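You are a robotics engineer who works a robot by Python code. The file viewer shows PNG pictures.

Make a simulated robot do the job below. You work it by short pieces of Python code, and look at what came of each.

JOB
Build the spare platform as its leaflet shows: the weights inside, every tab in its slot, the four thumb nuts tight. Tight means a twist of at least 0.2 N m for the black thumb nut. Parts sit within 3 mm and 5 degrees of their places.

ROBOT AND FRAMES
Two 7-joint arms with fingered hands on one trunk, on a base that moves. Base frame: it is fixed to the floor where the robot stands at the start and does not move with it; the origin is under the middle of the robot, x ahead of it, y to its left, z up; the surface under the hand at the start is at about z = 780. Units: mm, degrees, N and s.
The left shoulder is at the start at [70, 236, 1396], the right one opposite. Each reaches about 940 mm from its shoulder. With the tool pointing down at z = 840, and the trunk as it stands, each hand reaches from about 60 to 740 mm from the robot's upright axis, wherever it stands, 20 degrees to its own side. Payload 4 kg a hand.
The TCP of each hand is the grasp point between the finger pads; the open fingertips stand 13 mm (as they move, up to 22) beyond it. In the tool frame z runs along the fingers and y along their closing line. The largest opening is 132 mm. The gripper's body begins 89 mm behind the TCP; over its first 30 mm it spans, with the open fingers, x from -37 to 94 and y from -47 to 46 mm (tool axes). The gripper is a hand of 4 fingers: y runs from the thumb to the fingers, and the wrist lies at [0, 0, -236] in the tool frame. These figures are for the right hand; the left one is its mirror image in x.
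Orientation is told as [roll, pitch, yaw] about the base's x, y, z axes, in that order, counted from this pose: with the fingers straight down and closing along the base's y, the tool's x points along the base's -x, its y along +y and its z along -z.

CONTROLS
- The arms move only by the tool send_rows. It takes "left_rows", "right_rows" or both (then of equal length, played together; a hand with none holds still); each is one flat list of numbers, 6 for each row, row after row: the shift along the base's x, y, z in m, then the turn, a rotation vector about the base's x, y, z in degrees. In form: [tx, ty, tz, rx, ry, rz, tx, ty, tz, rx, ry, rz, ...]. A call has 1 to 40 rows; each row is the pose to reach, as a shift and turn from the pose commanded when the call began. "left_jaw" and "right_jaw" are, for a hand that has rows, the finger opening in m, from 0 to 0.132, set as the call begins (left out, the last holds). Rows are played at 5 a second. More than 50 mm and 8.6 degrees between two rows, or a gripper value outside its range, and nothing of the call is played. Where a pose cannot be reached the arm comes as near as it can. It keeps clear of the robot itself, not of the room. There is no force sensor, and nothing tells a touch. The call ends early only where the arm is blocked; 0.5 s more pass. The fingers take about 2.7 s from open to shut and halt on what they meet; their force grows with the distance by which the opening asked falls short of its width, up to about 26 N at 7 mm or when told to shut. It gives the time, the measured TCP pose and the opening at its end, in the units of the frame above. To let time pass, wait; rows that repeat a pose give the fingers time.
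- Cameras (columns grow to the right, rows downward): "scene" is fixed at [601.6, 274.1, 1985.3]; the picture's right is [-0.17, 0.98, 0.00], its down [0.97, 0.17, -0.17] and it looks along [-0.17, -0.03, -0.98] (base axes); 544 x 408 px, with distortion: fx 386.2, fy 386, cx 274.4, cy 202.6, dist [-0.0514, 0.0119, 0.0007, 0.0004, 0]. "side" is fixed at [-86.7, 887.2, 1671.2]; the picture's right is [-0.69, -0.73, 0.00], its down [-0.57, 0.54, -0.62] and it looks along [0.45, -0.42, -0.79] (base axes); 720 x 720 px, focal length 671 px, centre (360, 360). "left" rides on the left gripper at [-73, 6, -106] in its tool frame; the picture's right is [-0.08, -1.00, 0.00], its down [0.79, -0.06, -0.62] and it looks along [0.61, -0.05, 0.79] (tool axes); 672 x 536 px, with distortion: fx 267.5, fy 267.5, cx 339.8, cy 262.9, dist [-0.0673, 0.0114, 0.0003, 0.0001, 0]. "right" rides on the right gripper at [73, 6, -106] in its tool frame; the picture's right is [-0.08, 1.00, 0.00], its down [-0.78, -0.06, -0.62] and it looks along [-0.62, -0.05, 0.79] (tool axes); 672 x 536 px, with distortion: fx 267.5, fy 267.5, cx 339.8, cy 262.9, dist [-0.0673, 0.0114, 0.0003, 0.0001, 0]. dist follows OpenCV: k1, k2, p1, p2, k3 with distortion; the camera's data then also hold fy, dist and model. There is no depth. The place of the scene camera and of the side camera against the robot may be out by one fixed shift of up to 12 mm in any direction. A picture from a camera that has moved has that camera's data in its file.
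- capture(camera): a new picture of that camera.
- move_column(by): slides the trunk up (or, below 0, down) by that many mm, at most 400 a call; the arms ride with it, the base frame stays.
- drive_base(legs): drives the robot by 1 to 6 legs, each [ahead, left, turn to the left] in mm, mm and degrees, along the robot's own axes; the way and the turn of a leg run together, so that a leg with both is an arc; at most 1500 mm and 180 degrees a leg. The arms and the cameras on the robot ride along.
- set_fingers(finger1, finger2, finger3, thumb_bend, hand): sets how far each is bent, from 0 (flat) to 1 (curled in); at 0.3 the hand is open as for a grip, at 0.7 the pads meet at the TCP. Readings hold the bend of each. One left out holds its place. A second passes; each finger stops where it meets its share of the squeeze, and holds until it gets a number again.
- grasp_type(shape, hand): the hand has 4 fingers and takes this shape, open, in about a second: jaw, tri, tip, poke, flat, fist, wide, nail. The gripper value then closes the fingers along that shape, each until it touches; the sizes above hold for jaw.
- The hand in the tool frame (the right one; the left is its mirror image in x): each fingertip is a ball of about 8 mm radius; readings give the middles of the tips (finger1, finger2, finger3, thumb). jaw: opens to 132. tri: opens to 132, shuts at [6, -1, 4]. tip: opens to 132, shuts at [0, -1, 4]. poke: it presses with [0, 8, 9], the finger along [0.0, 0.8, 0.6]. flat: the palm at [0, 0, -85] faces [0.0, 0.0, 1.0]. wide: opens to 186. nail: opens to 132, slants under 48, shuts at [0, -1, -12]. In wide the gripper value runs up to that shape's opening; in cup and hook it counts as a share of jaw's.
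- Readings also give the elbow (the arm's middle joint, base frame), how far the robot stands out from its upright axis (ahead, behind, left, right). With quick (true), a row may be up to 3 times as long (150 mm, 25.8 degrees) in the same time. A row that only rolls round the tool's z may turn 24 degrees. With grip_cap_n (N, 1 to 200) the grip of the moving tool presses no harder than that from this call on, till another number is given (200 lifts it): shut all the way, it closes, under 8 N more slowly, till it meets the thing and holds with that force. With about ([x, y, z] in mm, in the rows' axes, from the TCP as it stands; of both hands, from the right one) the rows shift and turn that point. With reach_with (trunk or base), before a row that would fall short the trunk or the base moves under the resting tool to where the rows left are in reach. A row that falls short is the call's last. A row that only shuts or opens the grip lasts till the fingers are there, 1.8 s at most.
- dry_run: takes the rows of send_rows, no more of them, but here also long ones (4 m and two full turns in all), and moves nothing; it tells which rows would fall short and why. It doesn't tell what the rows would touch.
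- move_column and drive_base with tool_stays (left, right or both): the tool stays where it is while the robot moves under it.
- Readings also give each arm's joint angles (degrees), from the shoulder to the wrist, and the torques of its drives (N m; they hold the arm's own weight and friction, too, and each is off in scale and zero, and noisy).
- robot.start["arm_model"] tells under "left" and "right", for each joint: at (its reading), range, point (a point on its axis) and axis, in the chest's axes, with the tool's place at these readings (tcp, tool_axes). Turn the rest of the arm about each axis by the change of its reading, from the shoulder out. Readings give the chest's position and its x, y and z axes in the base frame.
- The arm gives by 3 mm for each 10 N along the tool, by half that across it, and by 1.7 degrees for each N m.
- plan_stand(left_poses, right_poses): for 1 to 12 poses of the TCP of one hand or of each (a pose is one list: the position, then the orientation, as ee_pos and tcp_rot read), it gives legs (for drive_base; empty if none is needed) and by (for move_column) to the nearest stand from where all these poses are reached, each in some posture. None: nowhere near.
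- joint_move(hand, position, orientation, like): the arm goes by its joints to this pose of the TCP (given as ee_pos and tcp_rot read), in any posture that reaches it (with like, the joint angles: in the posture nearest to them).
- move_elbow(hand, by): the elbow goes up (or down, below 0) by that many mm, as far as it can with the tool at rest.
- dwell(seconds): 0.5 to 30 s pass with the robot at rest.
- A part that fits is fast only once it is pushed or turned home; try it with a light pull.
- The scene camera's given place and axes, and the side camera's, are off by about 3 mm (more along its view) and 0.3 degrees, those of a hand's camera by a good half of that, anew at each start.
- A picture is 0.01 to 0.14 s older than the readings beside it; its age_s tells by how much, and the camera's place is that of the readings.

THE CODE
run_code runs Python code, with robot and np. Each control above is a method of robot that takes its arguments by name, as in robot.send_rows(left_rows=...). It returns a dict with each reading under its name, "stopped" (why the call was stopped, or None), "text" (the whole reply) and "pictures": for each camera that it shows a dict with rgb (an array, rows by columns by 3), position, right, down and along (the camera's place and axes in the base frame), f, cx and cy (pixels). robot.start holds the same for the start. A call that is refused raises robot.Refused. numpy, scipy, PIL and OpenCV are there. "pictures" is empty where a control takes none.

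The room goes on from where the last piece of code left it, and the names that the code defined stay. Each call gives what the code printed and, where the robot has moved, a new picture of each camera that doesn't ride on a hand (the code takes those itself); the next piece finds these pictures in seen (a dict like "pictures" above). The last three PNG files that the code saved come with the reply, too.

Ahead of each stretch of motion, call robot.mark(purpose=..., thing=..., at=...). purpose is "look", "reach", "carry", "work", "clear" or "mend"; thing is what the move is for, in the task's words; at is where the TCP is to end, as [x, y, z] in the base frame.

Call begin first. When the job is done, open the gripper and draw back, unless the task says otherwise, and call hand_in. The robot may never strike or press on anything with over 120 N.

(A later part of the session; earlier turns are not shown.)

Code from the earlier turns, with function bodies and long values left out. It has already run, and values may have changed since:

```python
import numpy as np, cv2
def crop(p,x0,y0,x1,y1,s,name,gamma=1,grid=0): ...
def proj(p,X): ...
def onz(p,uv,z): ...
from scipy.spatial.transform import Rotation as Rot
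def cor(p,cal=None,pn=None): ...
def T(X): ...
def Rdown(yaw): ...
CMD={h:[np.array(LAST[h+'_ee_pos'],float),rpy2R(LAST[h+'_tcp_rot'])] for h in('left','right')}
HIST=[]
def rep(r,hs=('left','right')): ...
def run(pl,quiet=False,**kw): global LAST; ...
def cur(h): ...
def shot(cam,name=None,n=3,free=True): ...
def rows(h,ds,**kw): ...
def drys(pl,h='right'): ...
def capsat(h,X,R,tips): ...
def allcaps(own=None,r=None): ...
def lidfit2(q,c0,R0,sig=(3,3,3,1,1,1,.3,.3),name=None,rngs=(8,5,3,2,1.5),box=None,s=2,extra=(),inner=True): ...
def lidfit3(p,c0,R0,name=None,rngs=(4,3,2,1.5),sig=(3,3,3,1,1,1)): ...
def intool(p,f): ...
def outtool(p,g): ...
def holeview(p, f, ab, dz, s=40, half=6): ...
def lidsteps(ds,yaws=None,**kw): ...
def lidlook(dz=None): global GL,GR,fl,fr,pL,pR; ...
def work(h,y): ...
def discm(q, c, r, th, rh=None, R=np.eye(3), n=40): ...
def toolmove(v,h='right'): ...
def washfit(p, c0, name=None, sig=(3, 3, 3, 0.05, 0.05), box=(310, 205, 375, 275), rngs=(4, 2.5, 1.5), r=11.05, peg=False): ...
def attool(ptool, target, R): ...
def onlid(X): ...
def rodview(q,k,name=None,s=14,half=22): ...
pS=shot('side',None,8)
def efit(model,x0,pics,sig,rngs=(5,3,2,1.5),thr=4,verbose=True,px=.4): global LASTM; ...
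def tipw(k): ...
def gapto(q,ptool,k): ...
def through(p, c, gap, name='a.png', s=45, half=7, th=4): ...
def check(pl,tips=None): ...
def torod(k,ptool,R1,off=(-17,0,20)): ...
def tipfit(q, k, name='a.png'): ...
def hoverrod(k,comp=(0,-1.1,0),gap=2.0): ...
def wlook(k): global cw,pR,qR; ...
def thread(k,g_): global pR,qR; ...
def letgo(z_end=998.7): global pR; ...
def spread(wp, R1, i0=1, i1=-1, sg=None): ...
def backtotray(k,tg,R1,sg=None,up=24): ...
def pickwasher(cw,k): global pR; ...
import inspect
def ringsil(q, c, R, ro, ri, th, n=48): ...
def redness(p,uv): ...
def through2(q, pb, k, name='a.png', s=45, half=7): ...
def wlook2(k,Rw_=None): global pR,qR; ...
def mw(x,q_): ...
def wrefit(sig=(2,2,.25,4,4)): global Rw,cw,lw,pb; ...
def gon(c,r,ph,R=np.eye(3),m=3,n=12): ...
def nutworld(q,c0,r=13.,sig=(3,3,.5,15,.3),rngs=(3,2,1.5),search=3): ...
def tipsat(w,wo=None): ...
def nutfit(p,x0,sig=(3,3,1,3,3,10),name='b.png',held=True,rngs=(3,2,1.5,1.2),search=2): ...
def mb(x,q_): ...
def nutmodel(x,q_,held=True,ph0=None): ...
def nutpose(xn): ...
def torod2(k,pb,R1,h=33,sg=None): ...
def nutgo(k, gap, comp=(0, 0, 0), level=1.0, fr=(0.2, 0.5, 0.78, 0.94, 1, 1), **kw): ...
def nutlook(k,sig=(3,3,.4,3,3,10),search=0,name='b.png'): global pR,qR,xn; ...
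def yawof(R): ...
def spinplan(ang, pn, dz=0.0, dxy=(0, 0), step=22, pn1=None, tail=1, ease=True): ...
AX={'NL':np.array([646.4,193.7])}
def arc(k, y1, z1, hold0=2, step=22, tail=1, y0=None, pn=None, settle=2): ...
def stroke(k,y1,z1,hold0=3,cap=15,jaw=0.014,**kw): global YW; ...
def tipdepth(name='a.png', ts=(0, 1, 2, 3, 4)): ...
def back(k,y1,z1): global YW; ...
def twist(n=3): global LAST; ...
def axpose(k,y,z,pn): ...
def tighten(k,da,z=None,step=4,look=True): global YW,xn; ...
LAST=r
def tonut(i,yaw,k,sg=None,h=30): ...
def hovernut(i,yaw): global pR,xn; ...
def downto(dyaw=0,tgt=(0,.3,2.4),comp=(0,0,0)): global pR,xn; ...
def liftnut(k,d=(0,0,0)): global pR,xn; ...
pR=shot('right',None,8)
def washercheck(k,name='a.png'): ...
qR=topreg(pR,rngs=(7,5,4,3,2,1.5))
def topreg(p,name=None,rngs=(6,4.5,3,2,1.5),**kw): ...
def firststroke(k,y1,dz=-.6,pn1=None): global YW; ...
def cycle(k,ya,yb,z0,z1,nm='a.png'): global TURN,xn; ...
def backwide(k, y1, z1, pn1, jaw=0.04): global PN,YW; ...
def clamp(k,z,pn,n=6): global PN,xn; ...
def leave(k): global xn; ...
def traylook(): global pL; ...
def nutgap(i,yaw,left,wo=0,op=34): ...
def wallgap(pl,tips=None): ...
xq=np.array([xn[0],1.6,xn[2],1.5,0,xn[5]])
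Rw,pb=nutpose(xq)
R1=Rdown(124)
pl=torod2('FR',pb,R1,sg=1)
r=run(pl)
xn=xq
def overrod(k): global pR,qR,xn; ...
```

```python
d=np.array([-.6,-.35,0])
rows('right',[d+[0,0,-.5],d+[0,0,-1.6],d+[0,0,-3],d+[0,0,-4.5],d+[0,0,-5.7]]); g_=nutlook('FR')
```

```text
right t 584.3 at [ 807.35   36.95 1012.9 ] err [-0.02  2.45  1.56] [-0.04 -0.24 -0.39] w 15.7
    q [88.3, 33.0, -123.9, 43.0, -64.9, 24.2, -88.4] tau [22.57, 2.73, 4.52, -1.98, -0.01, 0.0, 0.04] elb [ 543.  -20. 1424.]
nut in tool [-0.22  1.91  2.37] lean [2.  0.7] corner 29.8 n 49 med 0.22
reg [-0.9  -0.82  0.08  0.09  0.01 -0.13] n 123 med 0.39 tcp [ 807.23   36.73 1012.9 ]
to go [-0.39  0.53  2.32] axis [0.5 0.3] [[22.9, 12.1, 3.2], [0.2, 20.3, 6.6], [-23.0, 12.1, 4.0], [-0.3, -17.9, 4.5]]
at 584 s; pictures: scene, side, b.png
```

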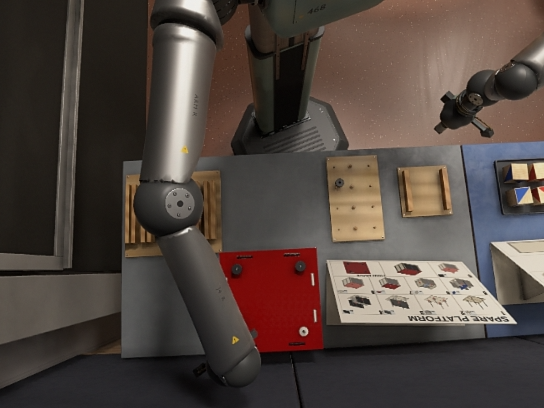

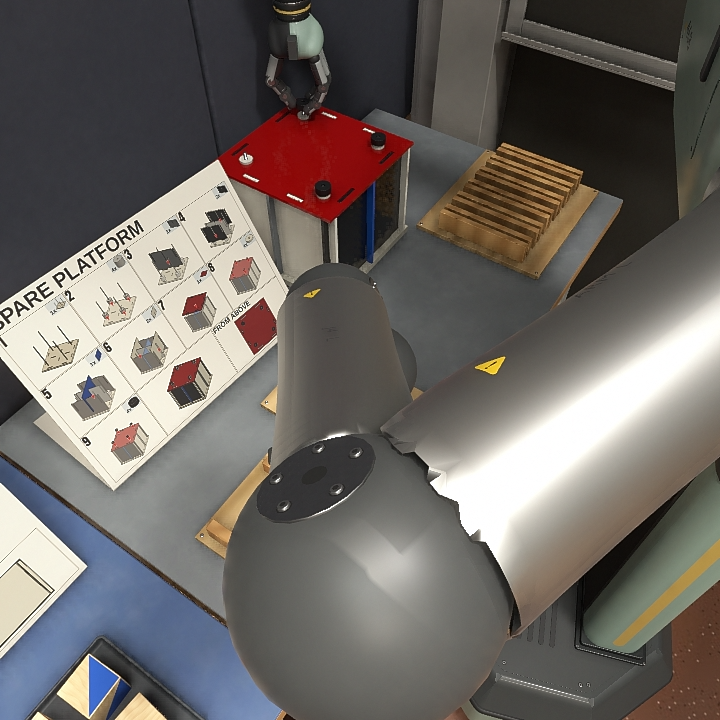

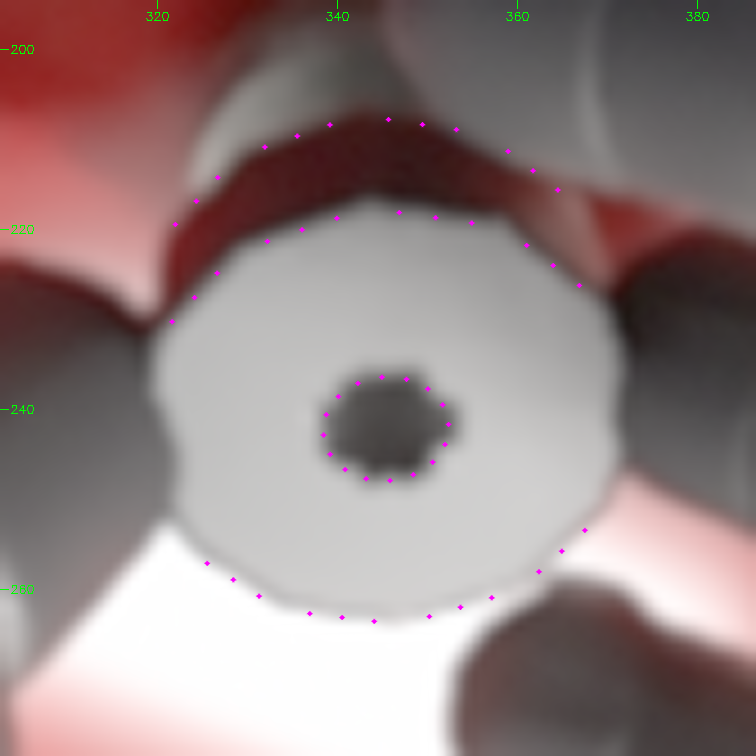

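```python
d=np.array([-.2,.3,0])
rows('right',[d+[0,0,-1.3],d+[0,0,-2.7],d+[0,0,-3.8]]); g_=nutlook('FR')
if g_[2]>5:
    dz=-(8.9-g_[2]+1.4); rows('right',[[0,0,dz*.4],[0,0,dz*.8],[0,0,dz]]); g_=nutlook('FR'); tipdepth('a.png',ts=(3,4,5,6)); print(T(tipw('FR')),cur('right'))
```

```text
right t 585.3 at [ 807.61   38.53 1008.  ] err [0.43 3.73 0.46] [-0.04 -0.24 -0.39] w 15.8
    q [87.8, 32.9, -123.8, 42.9, -64.5, 24.0, -88.2] tau [23.02, 3.09, 4.13, -1.88, -0.29, -0.06, 0.02] elb [ 543.  -19. 1424.]
nut in tool [-0.18  1.59  2.36] lean [1.7 0.6] corner 29.3 n 51 med 0.22
reg [-1.12 -1.33  0.05  0.02  0.07 -0.01] n 109 med 0.26 tcp [ 806.63   37.68 1008.11]
to go [ 0.02 -0.55  7.1 ] axis [0.2 0.3] [[22.9, 12.1, 3.2], [-0.8, 19.8, 4.8], [-23.0, 12.1, 4.0], [-0.3, -17.9, 4.5]]
right t 586.6 at [ 806.07   38.99 1006.3 ] err [-1.1   4.18  1.96] [ 0.1   0.09 -0.29] w 16.2
    q [87.2, 32.1, -124.2, 41.3, -64.5, 25.1, -88.7] tau [20.81, 2.49, 3.46, -1.46, -0.46, -0.07, 0.02] elb [ 543.  -12. 1422.]
nut in tool [-0.44  1.46  1.88] lean [2.  2.1] corner 0.4 n 50 med 0.23
reg [-0.45 -1.45 -0.51 -0.01  0.04  0.01] n 105 med 0.23 tcp [ 806.62   38.3  1006.16]
to go [-0.13 -1.18  8.56] axis [ 0.9 -0.8] [[22.9, 12.1, 3.2], [-0.8, 19.8, 4.8], [-23.0, 12.1, 4.0], [-0.3, -17.9, 4.5]]
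[805.2   36.47 998.9 ] [ 807.17   34.8  1004.34]
at 587 s; pictures: scene, side, b.png, a.png
```

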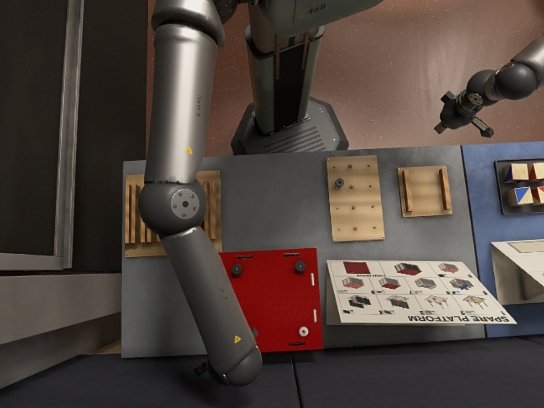

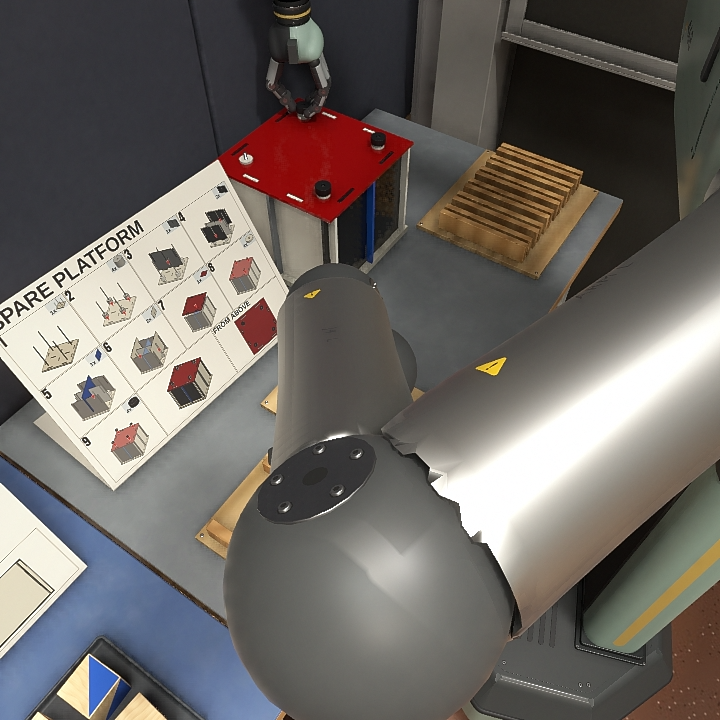

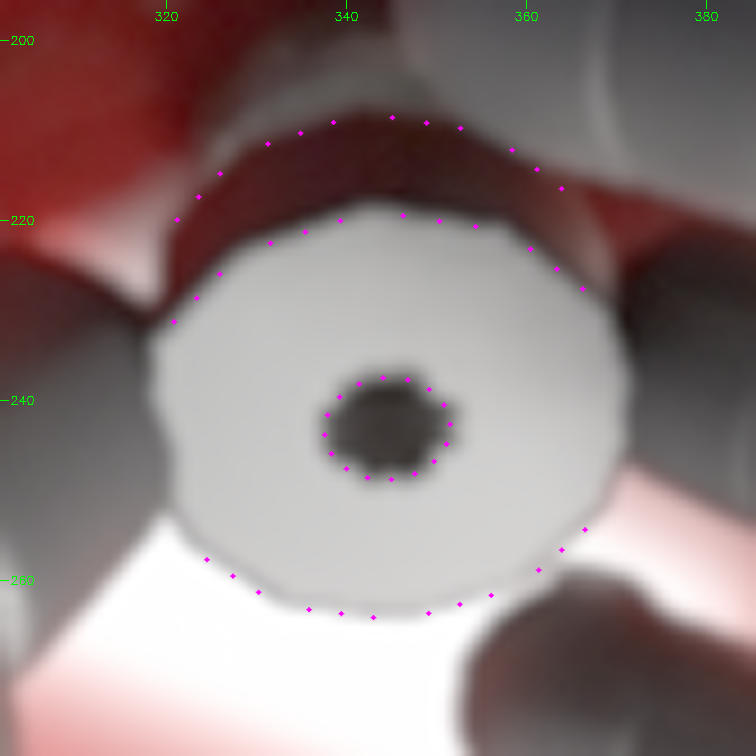

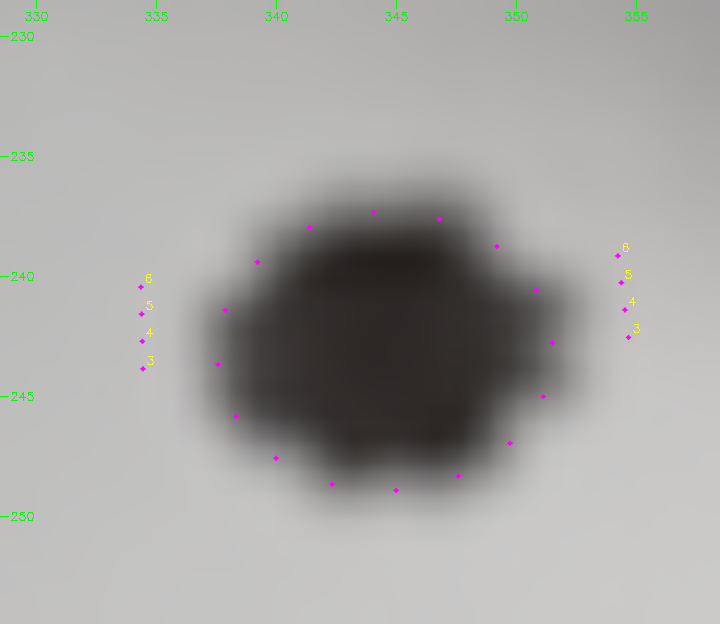

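```python
AX['FR']=np.array([806.2,33.9])
pl=spinplan(yawof(CMD['right'][1])+124,[.4,1.4,4.9]); print(drys(pl),wallgap(pl,tipsat(40)))
if min(wallgap(pl,tipsat(40)))>=10 and 'every row' in drys(pl):
    TURN=firststroke('FR',-124,dz=-.3); g_=nutlook('FR',search=2,sig=(3,3,.8,1,1,10)); tipdepth('a.png',ts=(2,3,4,5))
```

```text
right hand would fall short: row 7, 8 (row 7: joint 3, 7 at its end (1 is at the shoulder); short by 1.0 mm and 9.0 degr  first at [ 805.   34. 1004.] [12, 5, -13, -20, -14, 4, 16, 16]
at 587 s; pictures: scene, side
```

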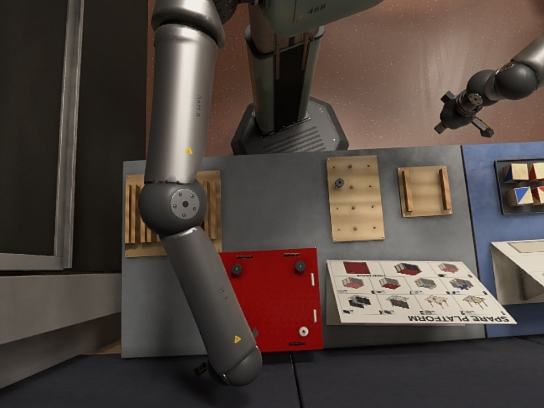

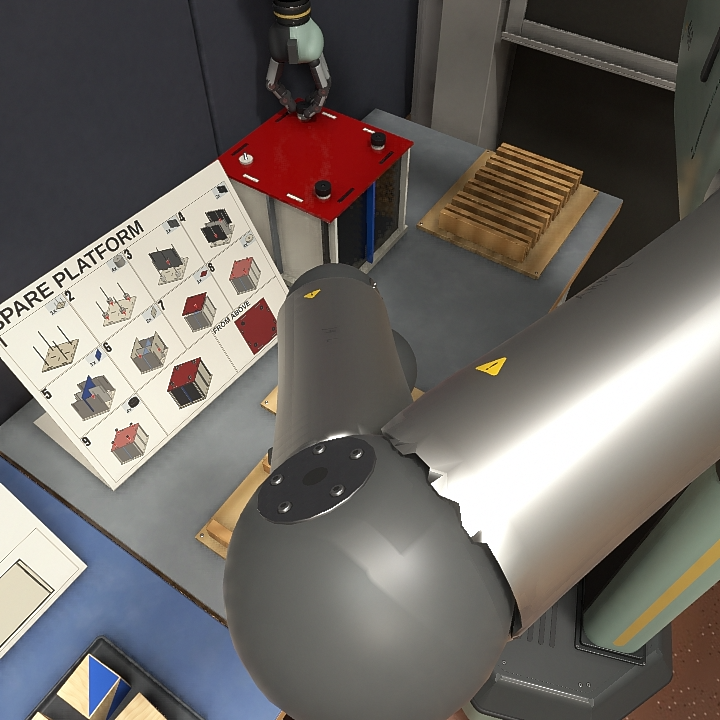

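```python
pl=spinplan(248,[.4,1.4,4.9]); ds=drys(pl); wg=wallgap(pl,tipsat(40)); print(ds,wg,yawof(pl['right'][1][-1]))
if min(wg)>=10 and 'every row' in ds:
    TURN=firststroke('FR',-124,dz=-.3); g_=nutlook('FR',search=2,sig=(3,3,.8,1,1,10)); tipdepth('a.png',ts=(2,3,4,5))
```

```text
every row is in reach [28, 26, 23, 27, 37, 41, 41, 42, 33, 26, 26, 29, 25, 16, 16] -123.98945203988197
axis now [806.17  33.63 999.5 ] shift [0.03 0.27] turn 248.01054796011795
right t 589.8 at [ 803.87   38.36 1004.3 ] err [-0.94  4.37  0.23] [-0.14  0.33 -0.3 ] w 16.2
    q [77.9, 35.6, -91.9, 37.2, -76.9, 1.1, 145.8] tau [21.71, 3.57, 4.54, 1.07, 0.72, -0.15, -0.04] elb [ 538.  -32. 1387.]
nut in tool [-0.2   1.42  1.51] lean [1.  1.6] corner 1.3 n 43 med 0.25
reg [-0.86 -1.83  0.41 -0.14 -0.09 -0.16] n 103 med 0.17 tcp [ 804.07   37.19 1004.78]
to go [ 0.12 -0.15  9.62] axis [-0.2  1.6] [[22.8, 10.0, 2.8], [-0.8, 19.8, 4.8], [-23.4, 9.9, 2.0], [-0.3, -17.9, 4.5]]
at 590 s; pictures: scene, side, b.png, a.png
```

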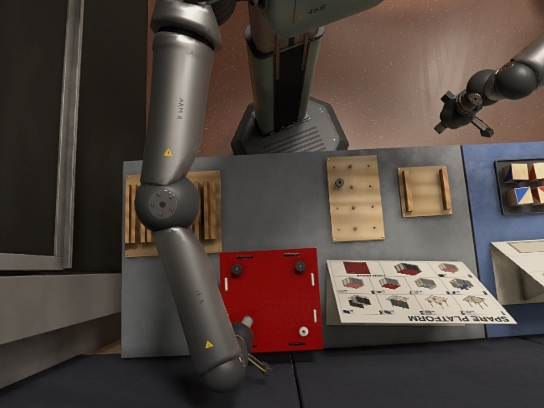

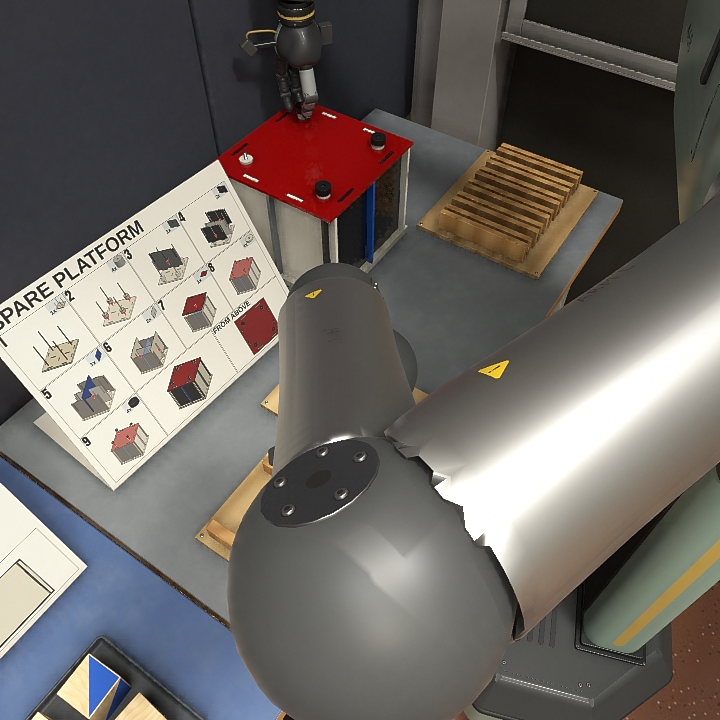

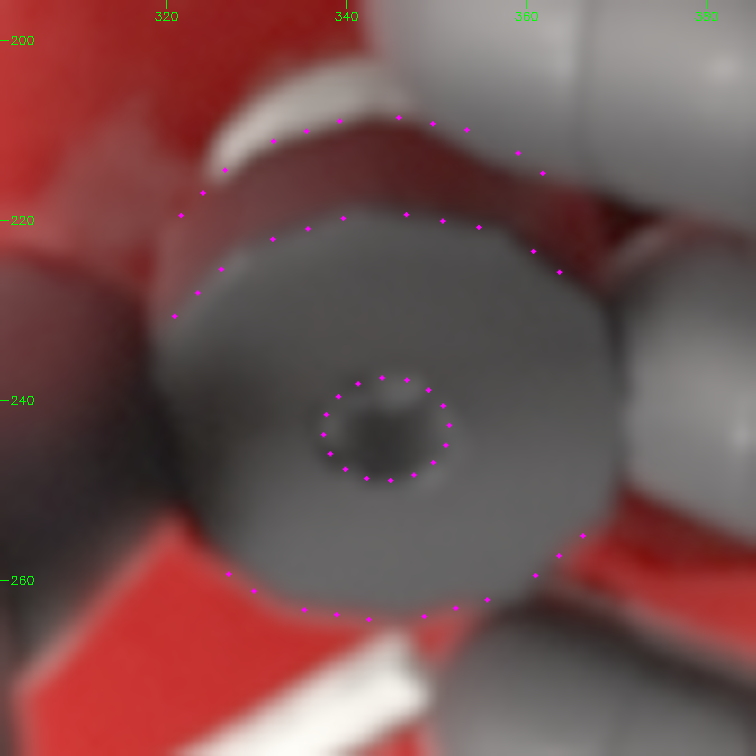

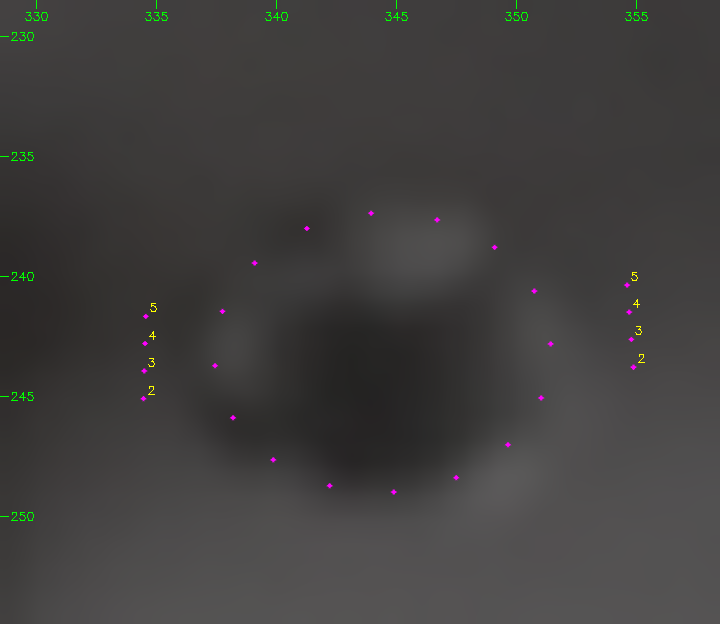

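```python
PN=np.array([.7,1.0,4.4])
for z,nm in((1003.4,'tmp.png'),(1002.7,'a.png'),(1002.0,'b.png'),(1001.3,'c.png')):
    if not cycle('FR',128,-124,z,z-.7,nm): break
```

```text
nut in tool [-0.43  1.39 -1.71] lean [-0.1  0.9] corner 12.0 n 52 med 0.24
reg [-0.18 -1.26 -0.66  0.03  0.06 -0.02] n 72 med 0.19 tcp [ 806.38   38.04 1002.02]
to go [ 0.12 -0.88  9.17] axis [ 0.2 -0.7] [[23.2, 24.7, 4.5], [0.5, 26.4, 5.1], [-23.1, 26.3, 5.1], [0.0, -27.8, 4.1]]
right t 598.4 at [ 803.71   37.16 1002.  ] err [-1.27  3.28 -0.7 ] [ 0.    0.36 -0.5 ] w 16.7
    q [71.2, 34.0, -68.3, 30.7, -81.9, -17.1, 136.7] tau [23.03, 5.22, 4.69, 4.39, 1.33, -0.07, 0.01] elb [ 532.  -24. 1366.]
turned 500.01054796011795
nut in tool [ 1.21  1.46 -0.9 ] lean [0.1 0.7] corner 16.0 n 48 med 0.31
reg [-1.22 -1.51 -0.44  0.04 -0.   -0.05] n 80 med 0.28 tcp [ 805.57   38.55 1002.63]
to go [-0.07 -0.14  9.37] axis [ 0.4 -0.4] [[22.6, 24.8, 5.2], [-0.1, 26.1, 4.2], [-23.4, 24.8, 5.0], [-0.4, -27.0, 4.4]]
right t 607.2 at [ 803.25   38.29 1001.7 ] err [-1.73  4.42 -0.3 ] [-0.02  0.5  -0.5 ] w 16.1
    q [70.2, 33.1, -63.5, 28.3, -82.4, -21.0, 134.2] tau [22.95, 6.11, 4.55, 4.47, 1.24, -0.1, 0.08] elb [ 531.  -23. 1361.]
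turned 752.010547960118
nut in tool [ 0.2   1.13 -0.7 ] lean [0.1 1. ] corner 28.9 n 52 med 0.3
reg [-1.   -1.75 -0.31  0.09 -0.05 -0.1 ] n 81 med 0.25 tcp [ 805.83   37.56 1001.94]
to go [ 0.06 -0.14 10.27] axis [ 0.4 -0.4] [[23.1, 25.1, 5.3], [-0.2, 26.2, 5.1], [-23.4, 24.6, 4.6], [0.3, -26.1, 4.2]]
right t 616.0 at [ 803.43   37.74 1001.2 ] err [-1.55  3.86 -0.1 ] [-0.11  0.56 -0.5 ] w 17.7
    q [70.1, 33.5, -63.7, 29.6, -82.8, -20.9, 135.1] tau [24.22, 6.05, 4.61, 4.04, 1.53, -0.33, -0.09] elb [ 530.  -24. 1358.]
turned 1004.010547960118
nut in tool [ 0.18  0.7  -0.63] lean [0.  0.8] corner 5.9 n 46 med 0.28
reg [-1.07 -1.43  0.38  0.1   0.07  0.  ] n 68 med 0.24 tcp [ 805.48   37.93 1000.81]
to go [ 0.14 -0.75 11.46] axis [ 0.  -0.6] [[23.0, 25.2, 4.3], [0.5, 25.7, 4.4], [-23.4, 24.9, 5.1], [-0.5, -27.1, 2.5]]
right t 624.5 at [802.82  36.85 999.5 ] err [-2.16  2.97 -1.1 ] [-0.08  0.42 -0.6 ] w 18.0
    q [69.8, 33.3, -62.8, 29.1, -82.5, -21.6, 134.6] tau [22.35, 4.16, 4.56, 4.74, 0.97, 0.22, -0.04] elb [ 528.  -23. 1357.]
turned 1256.010547960118
at 624 s; pictures: scene, side, a.png, b.png, c.png
```

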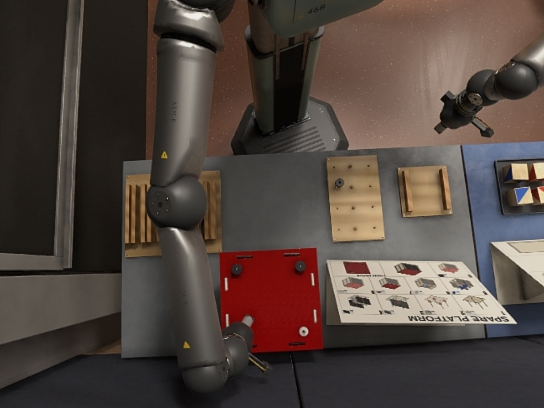

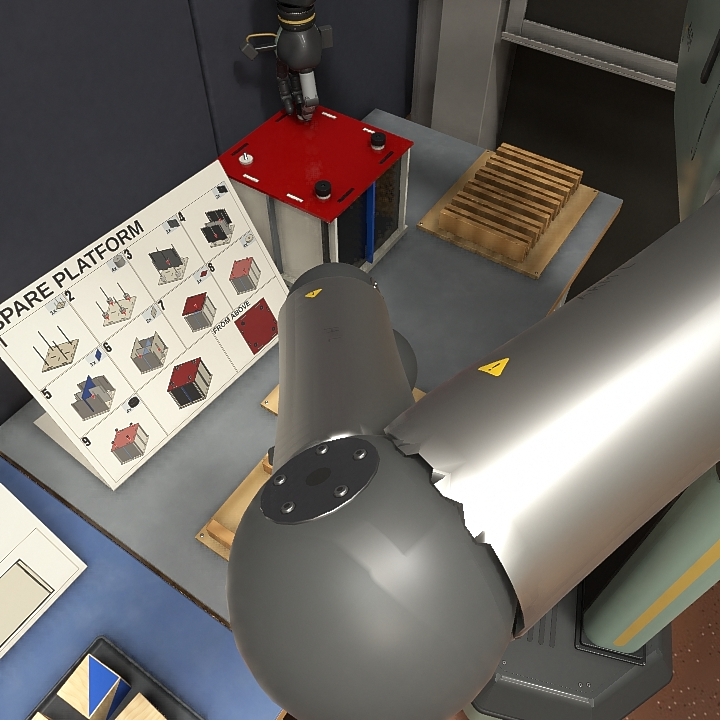

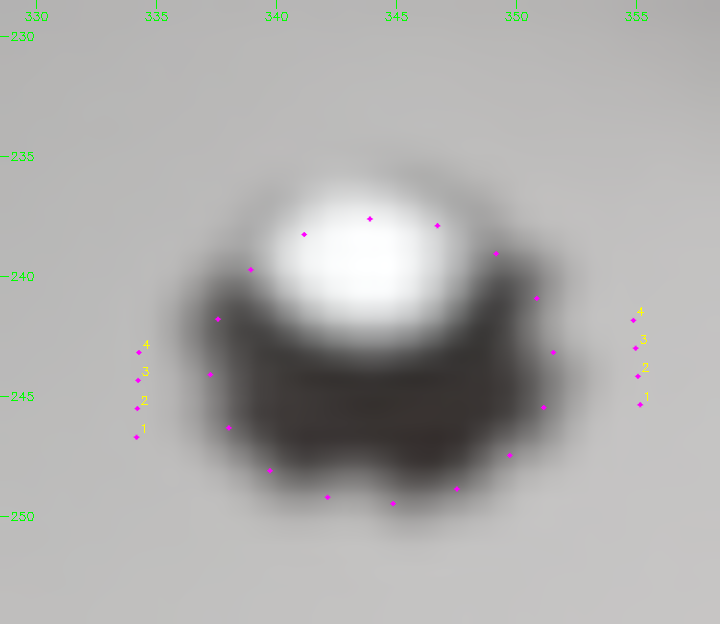

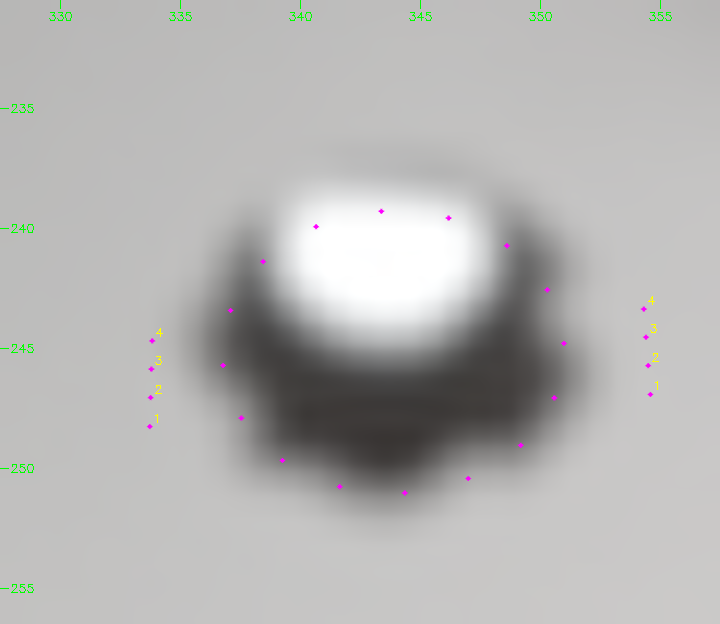

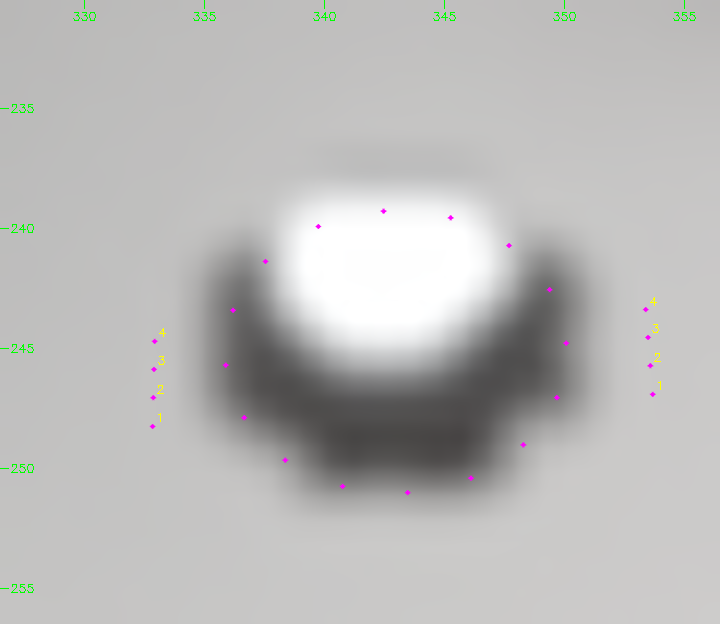

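```python
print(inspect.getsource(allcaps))
for a,b,r_ in allcaps('scene'):
    if max(T(a)[0],T(b)[0])>700: print(np.round(T(a)),np.round(T(b)),r_)
pS=cor(seen['scene']); 
for z in (1200,1250,1300,1350): print(z,np.round(T(onz(pS,np.array([205.,395.]),z))),np.round(T(onz(pS,np.array([205.,375.]),z))))
print(LAST['chest position'],LAST['trunk travel left (down, up)'])
for r_,c_ in HIST[-10:]: print(r_['time'],r_['right_joint angles'],r_['right_joint torques'],r_['chest position'])
```

```text
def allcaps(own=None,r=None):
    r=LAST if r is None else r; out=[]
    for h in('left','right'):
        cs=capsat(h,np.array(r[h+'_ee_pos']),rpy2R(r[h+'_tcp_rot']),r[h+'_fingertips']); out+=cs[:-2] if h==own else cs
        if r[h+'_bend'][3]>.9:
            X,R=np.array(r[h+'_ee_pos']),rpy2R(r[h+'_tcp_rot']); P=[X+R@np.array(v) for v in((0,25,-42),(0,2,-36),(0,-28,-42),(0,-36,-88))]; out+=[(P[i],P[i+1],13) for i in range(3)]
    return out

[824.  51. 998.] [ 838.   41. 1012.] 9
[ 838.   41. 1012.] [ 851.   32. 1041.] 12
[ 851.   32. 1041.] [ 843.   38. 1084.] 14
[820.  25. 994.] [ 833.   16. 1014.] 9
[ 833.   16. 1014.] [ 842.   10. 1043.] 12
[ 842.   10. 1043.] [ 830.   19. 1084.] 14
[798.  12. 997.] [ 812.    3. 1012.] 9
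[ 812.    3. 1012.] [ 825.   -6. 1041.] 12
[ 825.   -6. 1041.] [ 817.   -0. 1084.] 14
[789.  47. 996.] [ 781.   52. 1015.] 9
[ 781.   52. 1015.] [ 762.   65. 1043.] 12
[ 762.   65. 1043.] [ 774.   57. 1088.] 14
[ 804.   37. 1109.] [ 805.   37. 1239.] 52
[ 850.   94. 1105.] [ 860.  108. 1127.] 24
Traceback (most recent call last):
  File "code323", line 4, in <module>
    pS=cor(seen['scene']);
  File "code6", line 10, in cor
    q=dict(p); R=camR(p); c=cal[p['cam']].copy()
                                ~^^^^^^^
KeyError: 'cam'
at 624 s; pictures: none, as the robot has not moved
```

```python
AM=robot.start['arm_model']['right']; print({k:(v if k not in('joints',) else len(v)) for k,v in AM.items()} if isinstance(AM,dict) else AM)
```

```text
{'at': [117.99, -2.01, -112.5, 92.39, -65.3, 26.91, 94.72], 'range': [[-66.0, 170.0], [-23.0, 147.0], [-147.0, 147.0], [2.0, 144.0], [-84.0, 84.0], [-115.0, 115.0], [-172.0, 172.0]], 'point': [[66.2, -165.2, 0.1], [66.2, -238.5, 0.0], [158.1, -234.9, 49.1], [377.1, -197.7, 152.7], [437.2, 62.9, 63.4], [472.9, 66.0, -6.4], [473.1, 66.1, -61.4]], 'axis': [[0.0, -1.0, -0.0021], [0.4718, 0.0019, -0.8817], [0.8812, 0.034, 0.4716], [-0.4477, 0.3808, 0.8091], [0.8867, 0.0725, 0.4565], [-0.0824, 0.9966, 0.0019], [0.0042, 0.0022, -1.0]], 'slides': [False, False, False, False, False, False, False], 'tcp': [473.9, 66.5, -242.8], 'tool_axes': [[-1.0, 0.0, -0.0042], [-0.0001, 1.0, 0.0022], [0.0042, 0.0022, -1.0]]}
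at 624 s; pictures: none, as the robot has not moved
```

```python
def fkpts(r):
    P=np.array(AM['point'],float); A=np.array(AM['axis'],float); t=np.array(AM['tcp'],float); dq=np.radians(np.array(r['right_joint angles'])-AM['at'])
    P=np.vstack([P,t])
    for i in range(7):
        R=Rot.from_rotvec(A[i]*dq[i]).as_matrix(); P[i+1:]=(P[i+1:]-P[i])@R.T+P[i]; A[i+1:]=A[i+1:]@R.T
    return np.array([T(x) for x in np.array(r['chest position'])+P@np.array(r['chest axes'])])
for r_,c_ in HIST[-10:]: print(r_['time'],r_['right_joint angles'],np.round(fkpts(r_)[4:]).tolist(),r_['right_joint torques'],r_['chest position'][2])
crop(seen['scene'],150,320,290,408,7,'a.png',.6,20);
```

```text
586.6 [87.2, 32.1, -124.2, 41.3, -64.5, 25.1, -88.7] [[795.0, 63.0, 1314.0], [812.0, 35.0, 1242.0], [810.0, 35.0, 1187.0], [804.0, 35.0, 1006.0]] [20.81, 2.49, 3.46, -1.46, -0.46, -0.07, 0.02] 1450.7
589.8 [77.9, 35.6, -91.9, 37.2, -76.9, 1.1, 145.8] [[804.0, 36.0, 1321.0], [804.0, 35.0, 1243.0], [804.0, 35.0, 1188.0], [803.0, 35.0, 1006.0]] [21.71, 3.57, 4.54, 1.07, 0.72, -0.15, -0.04] 1449.7
594.3 [89.2, 34.6, -125.9, 47.7, -61.0, 23.0, -89.0] [[786.0, 59.0, 1311.0], [805.0, 35.0, 1239.0], [805.0, 35.0, 1184.0], [805.0, 36.0, 1002.0]] [23.0, 2.11, 4.72, -1.95, -0.22, 0.05, 0.01] 1447.4
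598.4 [71.2, 34.0, -68.3, 30.7, -81.9, -17.1, 136.7] [[808.0, 13.0, 1315.0], [803.0, 35.0, 1240.0], [803.0, 35.0, 1185.0], [803.0, 35.0, 1003.0]] [23.03, 5.22, 4.69, 4.39, 1.33, -0.07, 0.01] 1450.2
602.9 [89.2, 34.7, -126.2, 48.4, -60.3, 22.7, -88.4] [[785.0, 60.0, 1312.0], [804.0, 36.0, 1240.0], [804.0, 37.0, 1185.0], [805.0, 37.0, 1004.0]] [23.24, 2.27, 5.08, -1.6, -0.18, -0.01, 0.04] 1451.4
607.2 [70.2, 33.1, -63.5, 28.3, -82.4, -21.0, 134.2] [[807.0, 6.0, 1313.0], [802.0, 34.0, 1239.0], [802.0, 34.0, 1184.0], [801.0, 34.0, 1003.0]] [22.95, 6.11, 4.55, 4.47, 1.24, -0.1, 0.08] 1451.6
611.9 [89.1, 34.7, -125.9, 47.6, -60.8, 23.3, -89.0] [[786.0, 57.0, 1311.0], [805.0, 33.0, 1239.0], [805.0, 33.0, 1184.0], [804.0, 35.0, 1002.0]] [22.11, 1.12, 4.55, -2.38, -0.07, 0.15, -0.06] 1448.2
616.0 [70.1, 33.5, -63.7, 29.6, -82.8, -20.9, 135.1] [[807.0, 8.0, 1312.0], [801.0, 36.0, 1238.0], [801.0, 36.0, 1183.0], [799.0, 36.0, 1002.0]] [24.22, 6.05, 4.61, 4.04, 1.53, -0.33, -0.09] 1449.4
620.4 [88.6, 34.5, -125.4, 47.2, -61.2, 22.8, -89.2] [[786.0, 59.0, 1310.0], [805.0, 35.0, 1238.0], [805.0, 35.0, 1183.0], [804.0, 35.0, 1001.0]] [22.72, 1.94, 4.48, -1.33, -0.08, -0.1, 0.03] 1450.0
624.5 [69.8, 33.3, -62.8, 29.1, -82.5, -21.6, 134.6] [[809.0, 7.0, 1311.0], [804.0, 36.0, 1238.0], [804.0, 36.0, 1183.0], [803.0, 36.0, 1002.0]] [22.35, 4.16, 4.56, 4.74, 0.97, 0.22, -0.04] 1451.2
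at 624 s; pictures: a.png
```

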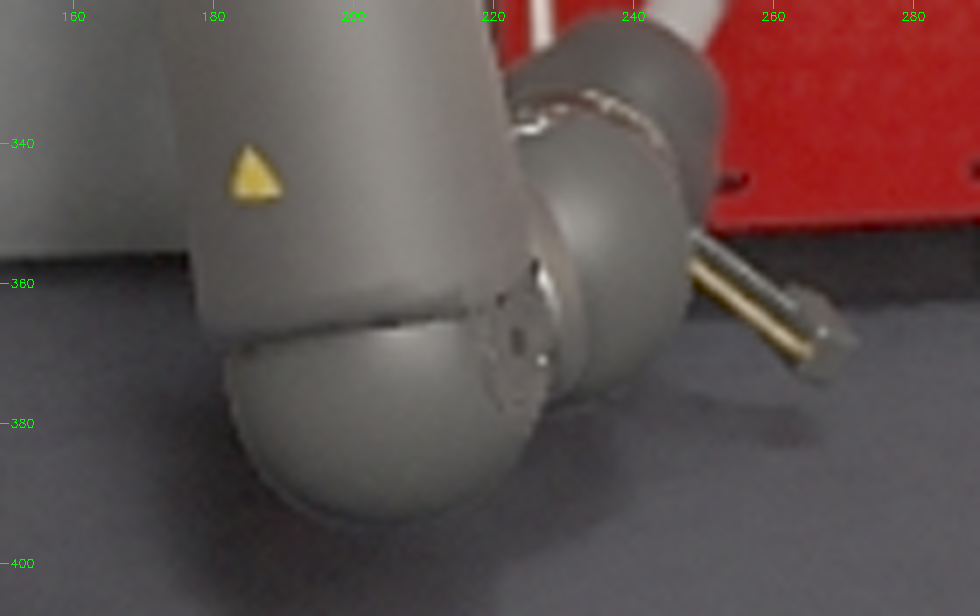

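```python
ok=cycle('FR',128,-124,1001.0,1000.3,'a.png')
if ok:
    backwide('FR',116,1001.0,(7.0,.6,4.4)); xn=np.r_[6.4,.6,-.3,0,0,xn[5]]; g=nutlook('FR',search=2,sig=(3,3,.8,.5,.5,10)); tipdepth('c.png',ts=(0,1,2))
```

```text
nut in tool [ 0.78  1.96 -0.08] lean [-0.1  0.7] corner 16.8 n 48 med 0.27
reg [-0.4  -1.26  0.22  0.05  0.06  0.07] n 74 med 0.27 tcp [ 806.25   39.02 1001.28]
to go [-0.08 -0.58 11.53] axis [ 0.4 -0.6] [[23.4, 25.6, 5.1], [0.0, 26.4, 4.6], [-22.7, 25.4, 4.1], [-0.3, -27.1, 2.7]]
right t 633.0 at [801.95  36.64 999.7 ] err [-3.03  2.76 -0.6 ] [-0.38  0.5  -0.3 ] w 17.3
    q [69.8, 33.3, -62.8, 29.1, -82.7, -21.9, 134.3] tau [23.07, 6.23, 4.26, 4.68, 1.42, -0.27, 0.05] elb [ 532.  -24. 1359.]
turned 1508.010547960118
right t 638.0 at [ 802.49   45.34 1000.3 ] err [-1.18  4.88 -0.7 ] [ 0.09  0.27 -0.3 ] w 40.8
    q [86.9, 35.0, -120.1, 46.8, -63.9, 19.3, -79.0] tau [22.88, 1.61, 4.95, -1.52, 0.05, 0.15, -0.03] elb [ 539.  -32. 1422.]
nut in tool [6.61 0.54 0.34] lean [0.4 0.9] corner 7.0 n 49 med 0.26
reg [-1.34 -1.25 -0.02  0.05  0.04 -0.22] n 113 med 0.23 tcp [ 802.55   43.8  1000.63]
to go [ 0.19 -1.   12.62] axis [ 0.4 -0.6] [[23.6, 28.3, 4.6], [0.4, 28.5, 4.9], [-23.2, 28.7, 5.2], [0.4, -30.0, 4.2]]
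at 638 s; pictures: scene, side, a.png, b.png, c.png
```

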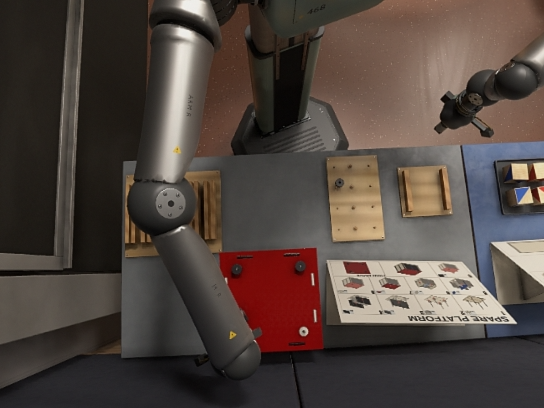

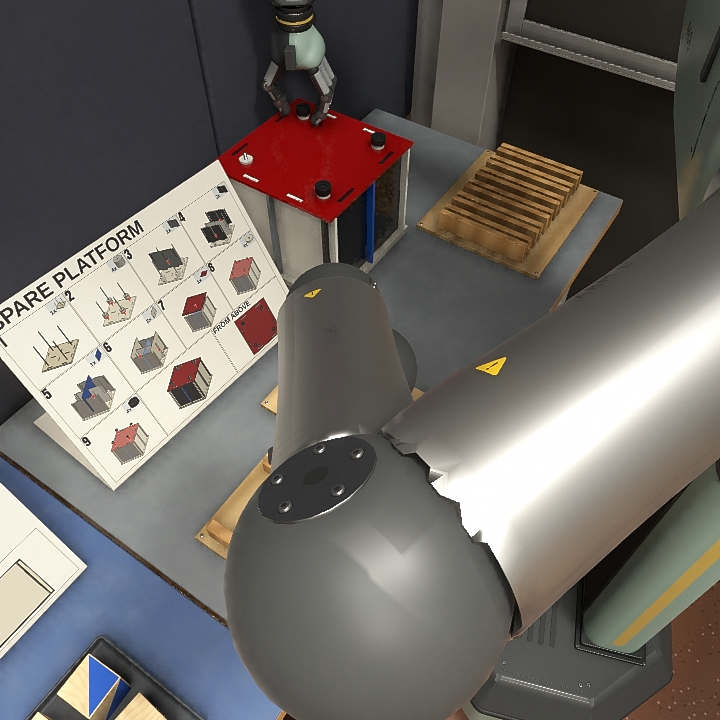

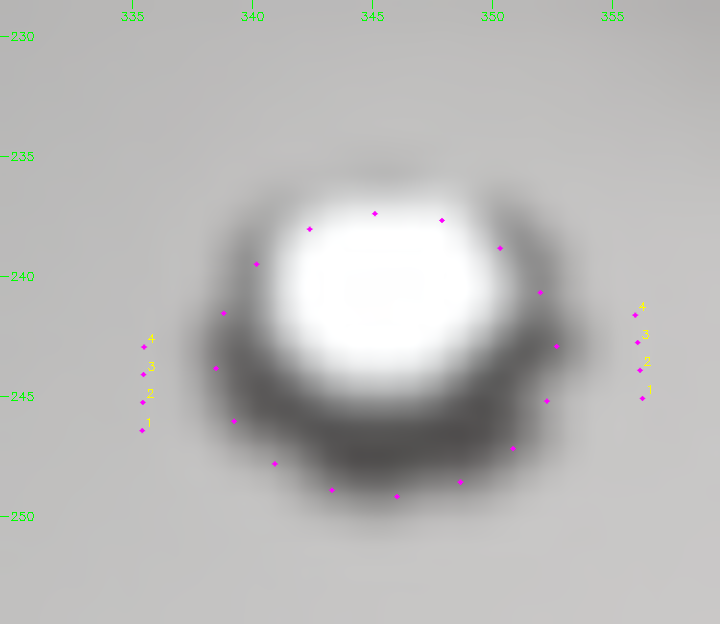

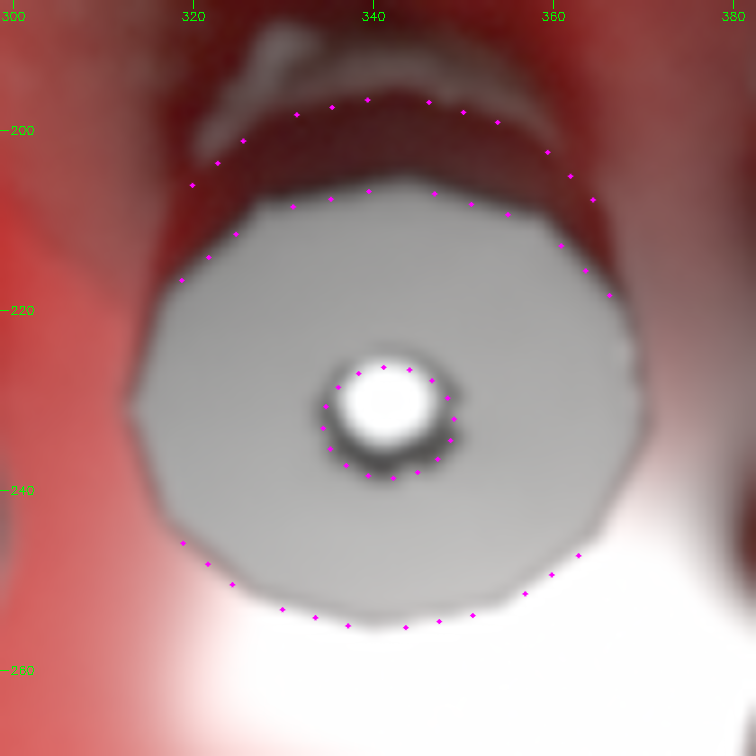

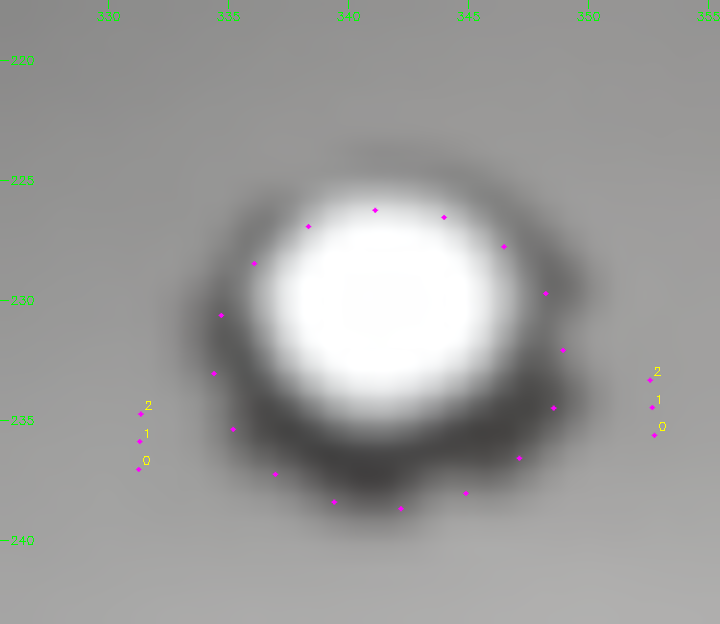

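```python
clamp('FR',1000.6,(7.1,.8,4.4),n=7)
tighten('FR',95,step=8.2);
```

```text
right t 640.4 at [803.32  44.94 999.2 ] err [-0.49  4.31 -1.4 ] [-0.17  0.36 -0.5 ] w 12.1
    q [86.8, 34.7, -120.2, 46.3, -63.9, 19.5, -79.0] tau [21.63, 1.7, 5.08, -0.75, -0.7, 0.21, -0.06] elb [ 542.  -30. 1417.]
nut in tool [5.9  1.44 0.21] lean [0.4 0.2] corner 8.4 n 39 med 0.24
reg [-0.85 -1.61 -0.02  0.13  0.04 -0.16] n 114 med 0.31 tcp [803.65  43.88 999.62]
to go [ 0.31 -1.47 13.5 ] axis [0.1 0.1] [[22.9, 10.6, 5.5], [0.2, 18.2, 4.9], [-22.8, -3.1, 0.3], [-0.1, -16.2, 2.3]]
nut phase in the room 17.6
right t 643.3 at [813.67  37.67 999.9 ] err [ 0.55  1.97 -0.7 ] [-0.07  0.19  0.5 ] w 10.7
    q [78.4, 32.1, -96.5, 30.8, -75.0, 5.6, -2.0] tau [23.53, 2.36, 5.21, 1.08, 0.43, 0.49, 0.33] elb [ 539.  -10. 1387.]
nut in tool [ 5.94  2.44 -0.05] lean [ 0.4 -0.1] corner 18.3 n 41 med 0.24
reg [-0.91 -1.64 -0.29  0.12  0.1   0.12] n 72 med 0.22 tcp [812.24  36.97 999.33]
to go [-0.61 -0.51 13.48] axis [-0.1 -0.3] [[22.7, 8.1, 4.9], [-0.1, 18.9, 5.6], [-22.7, -5.6, 0.6], [0.3, -15.1, 3.1]]
nut phase in the room 2.7
at 643 s; pictures: scene, side, a.png, b.png
```

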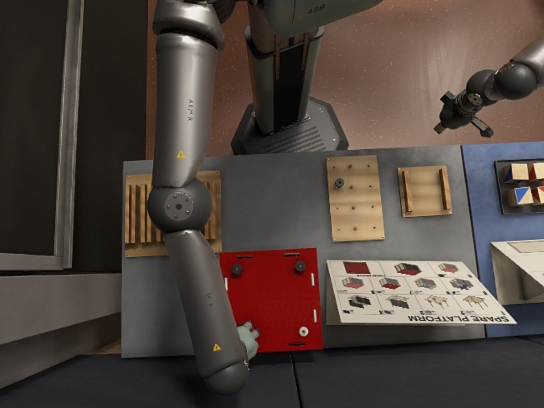

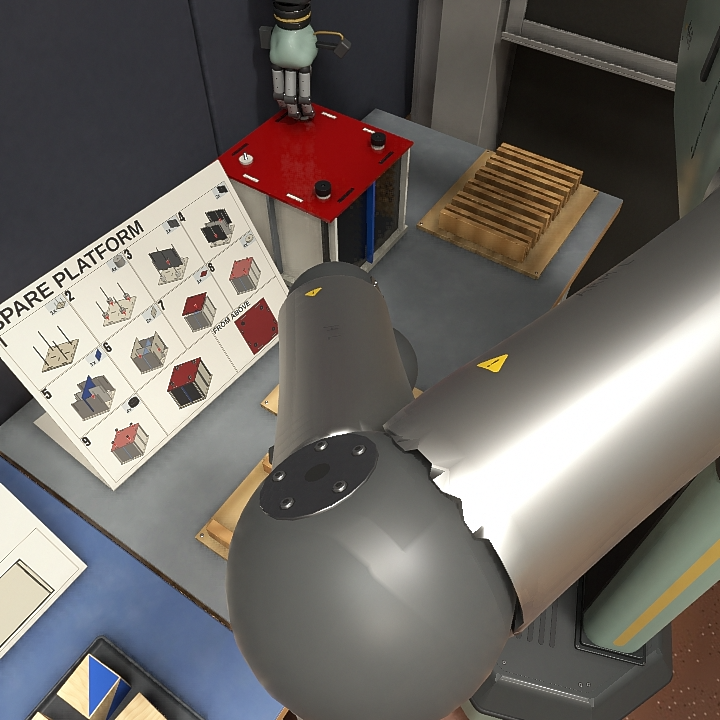

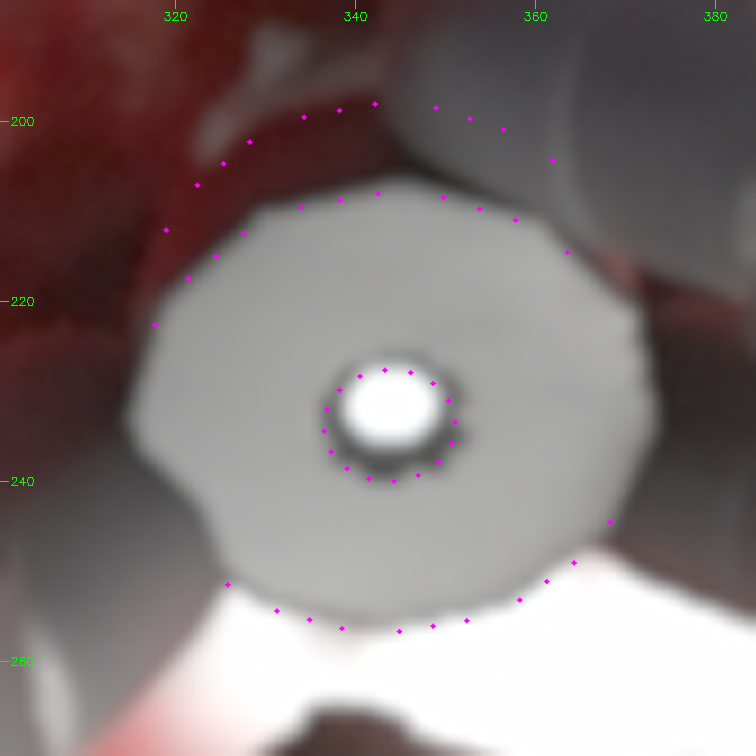

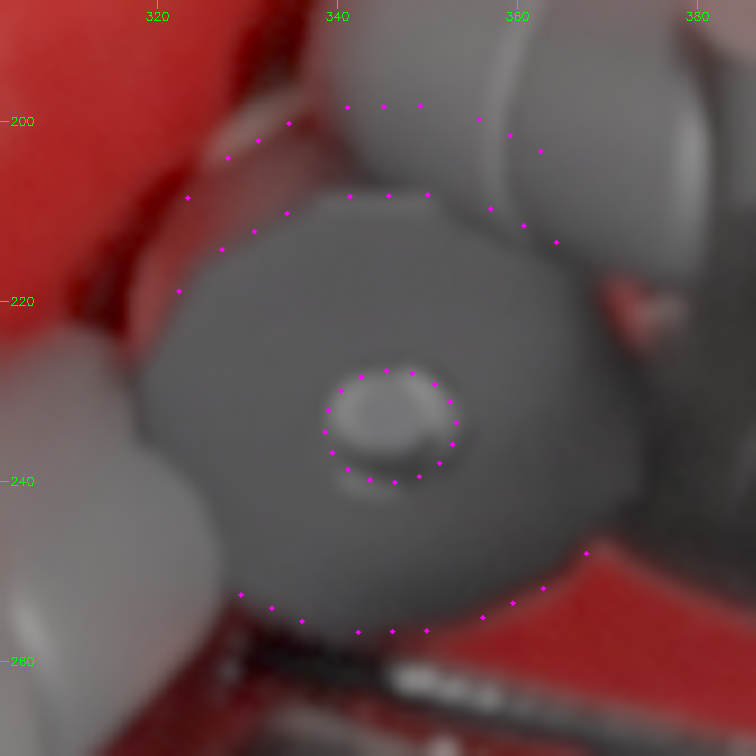

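```python
twist(3); rep(LAST,['right'])
```

```text
tau5-7 [0.46 0.57 0.37] [0.33 0.35 0.43 0.36]
right t 644.8 at [813.67  37.67 999.8 ] err [ 0.55  1.97 -0.8 ] [-0.04  0.09  0.5 ] w 10.7
    q [78.4, 32.2, -96.4, 31.0, -75.0, 5.5, -1.8] tau [23.77, 1.8, 5.1, 0.69, 0.42, 0.57, 0.36] elb [ 539.  -13. 1387.]
at 645 s; pictures: scene, side
```

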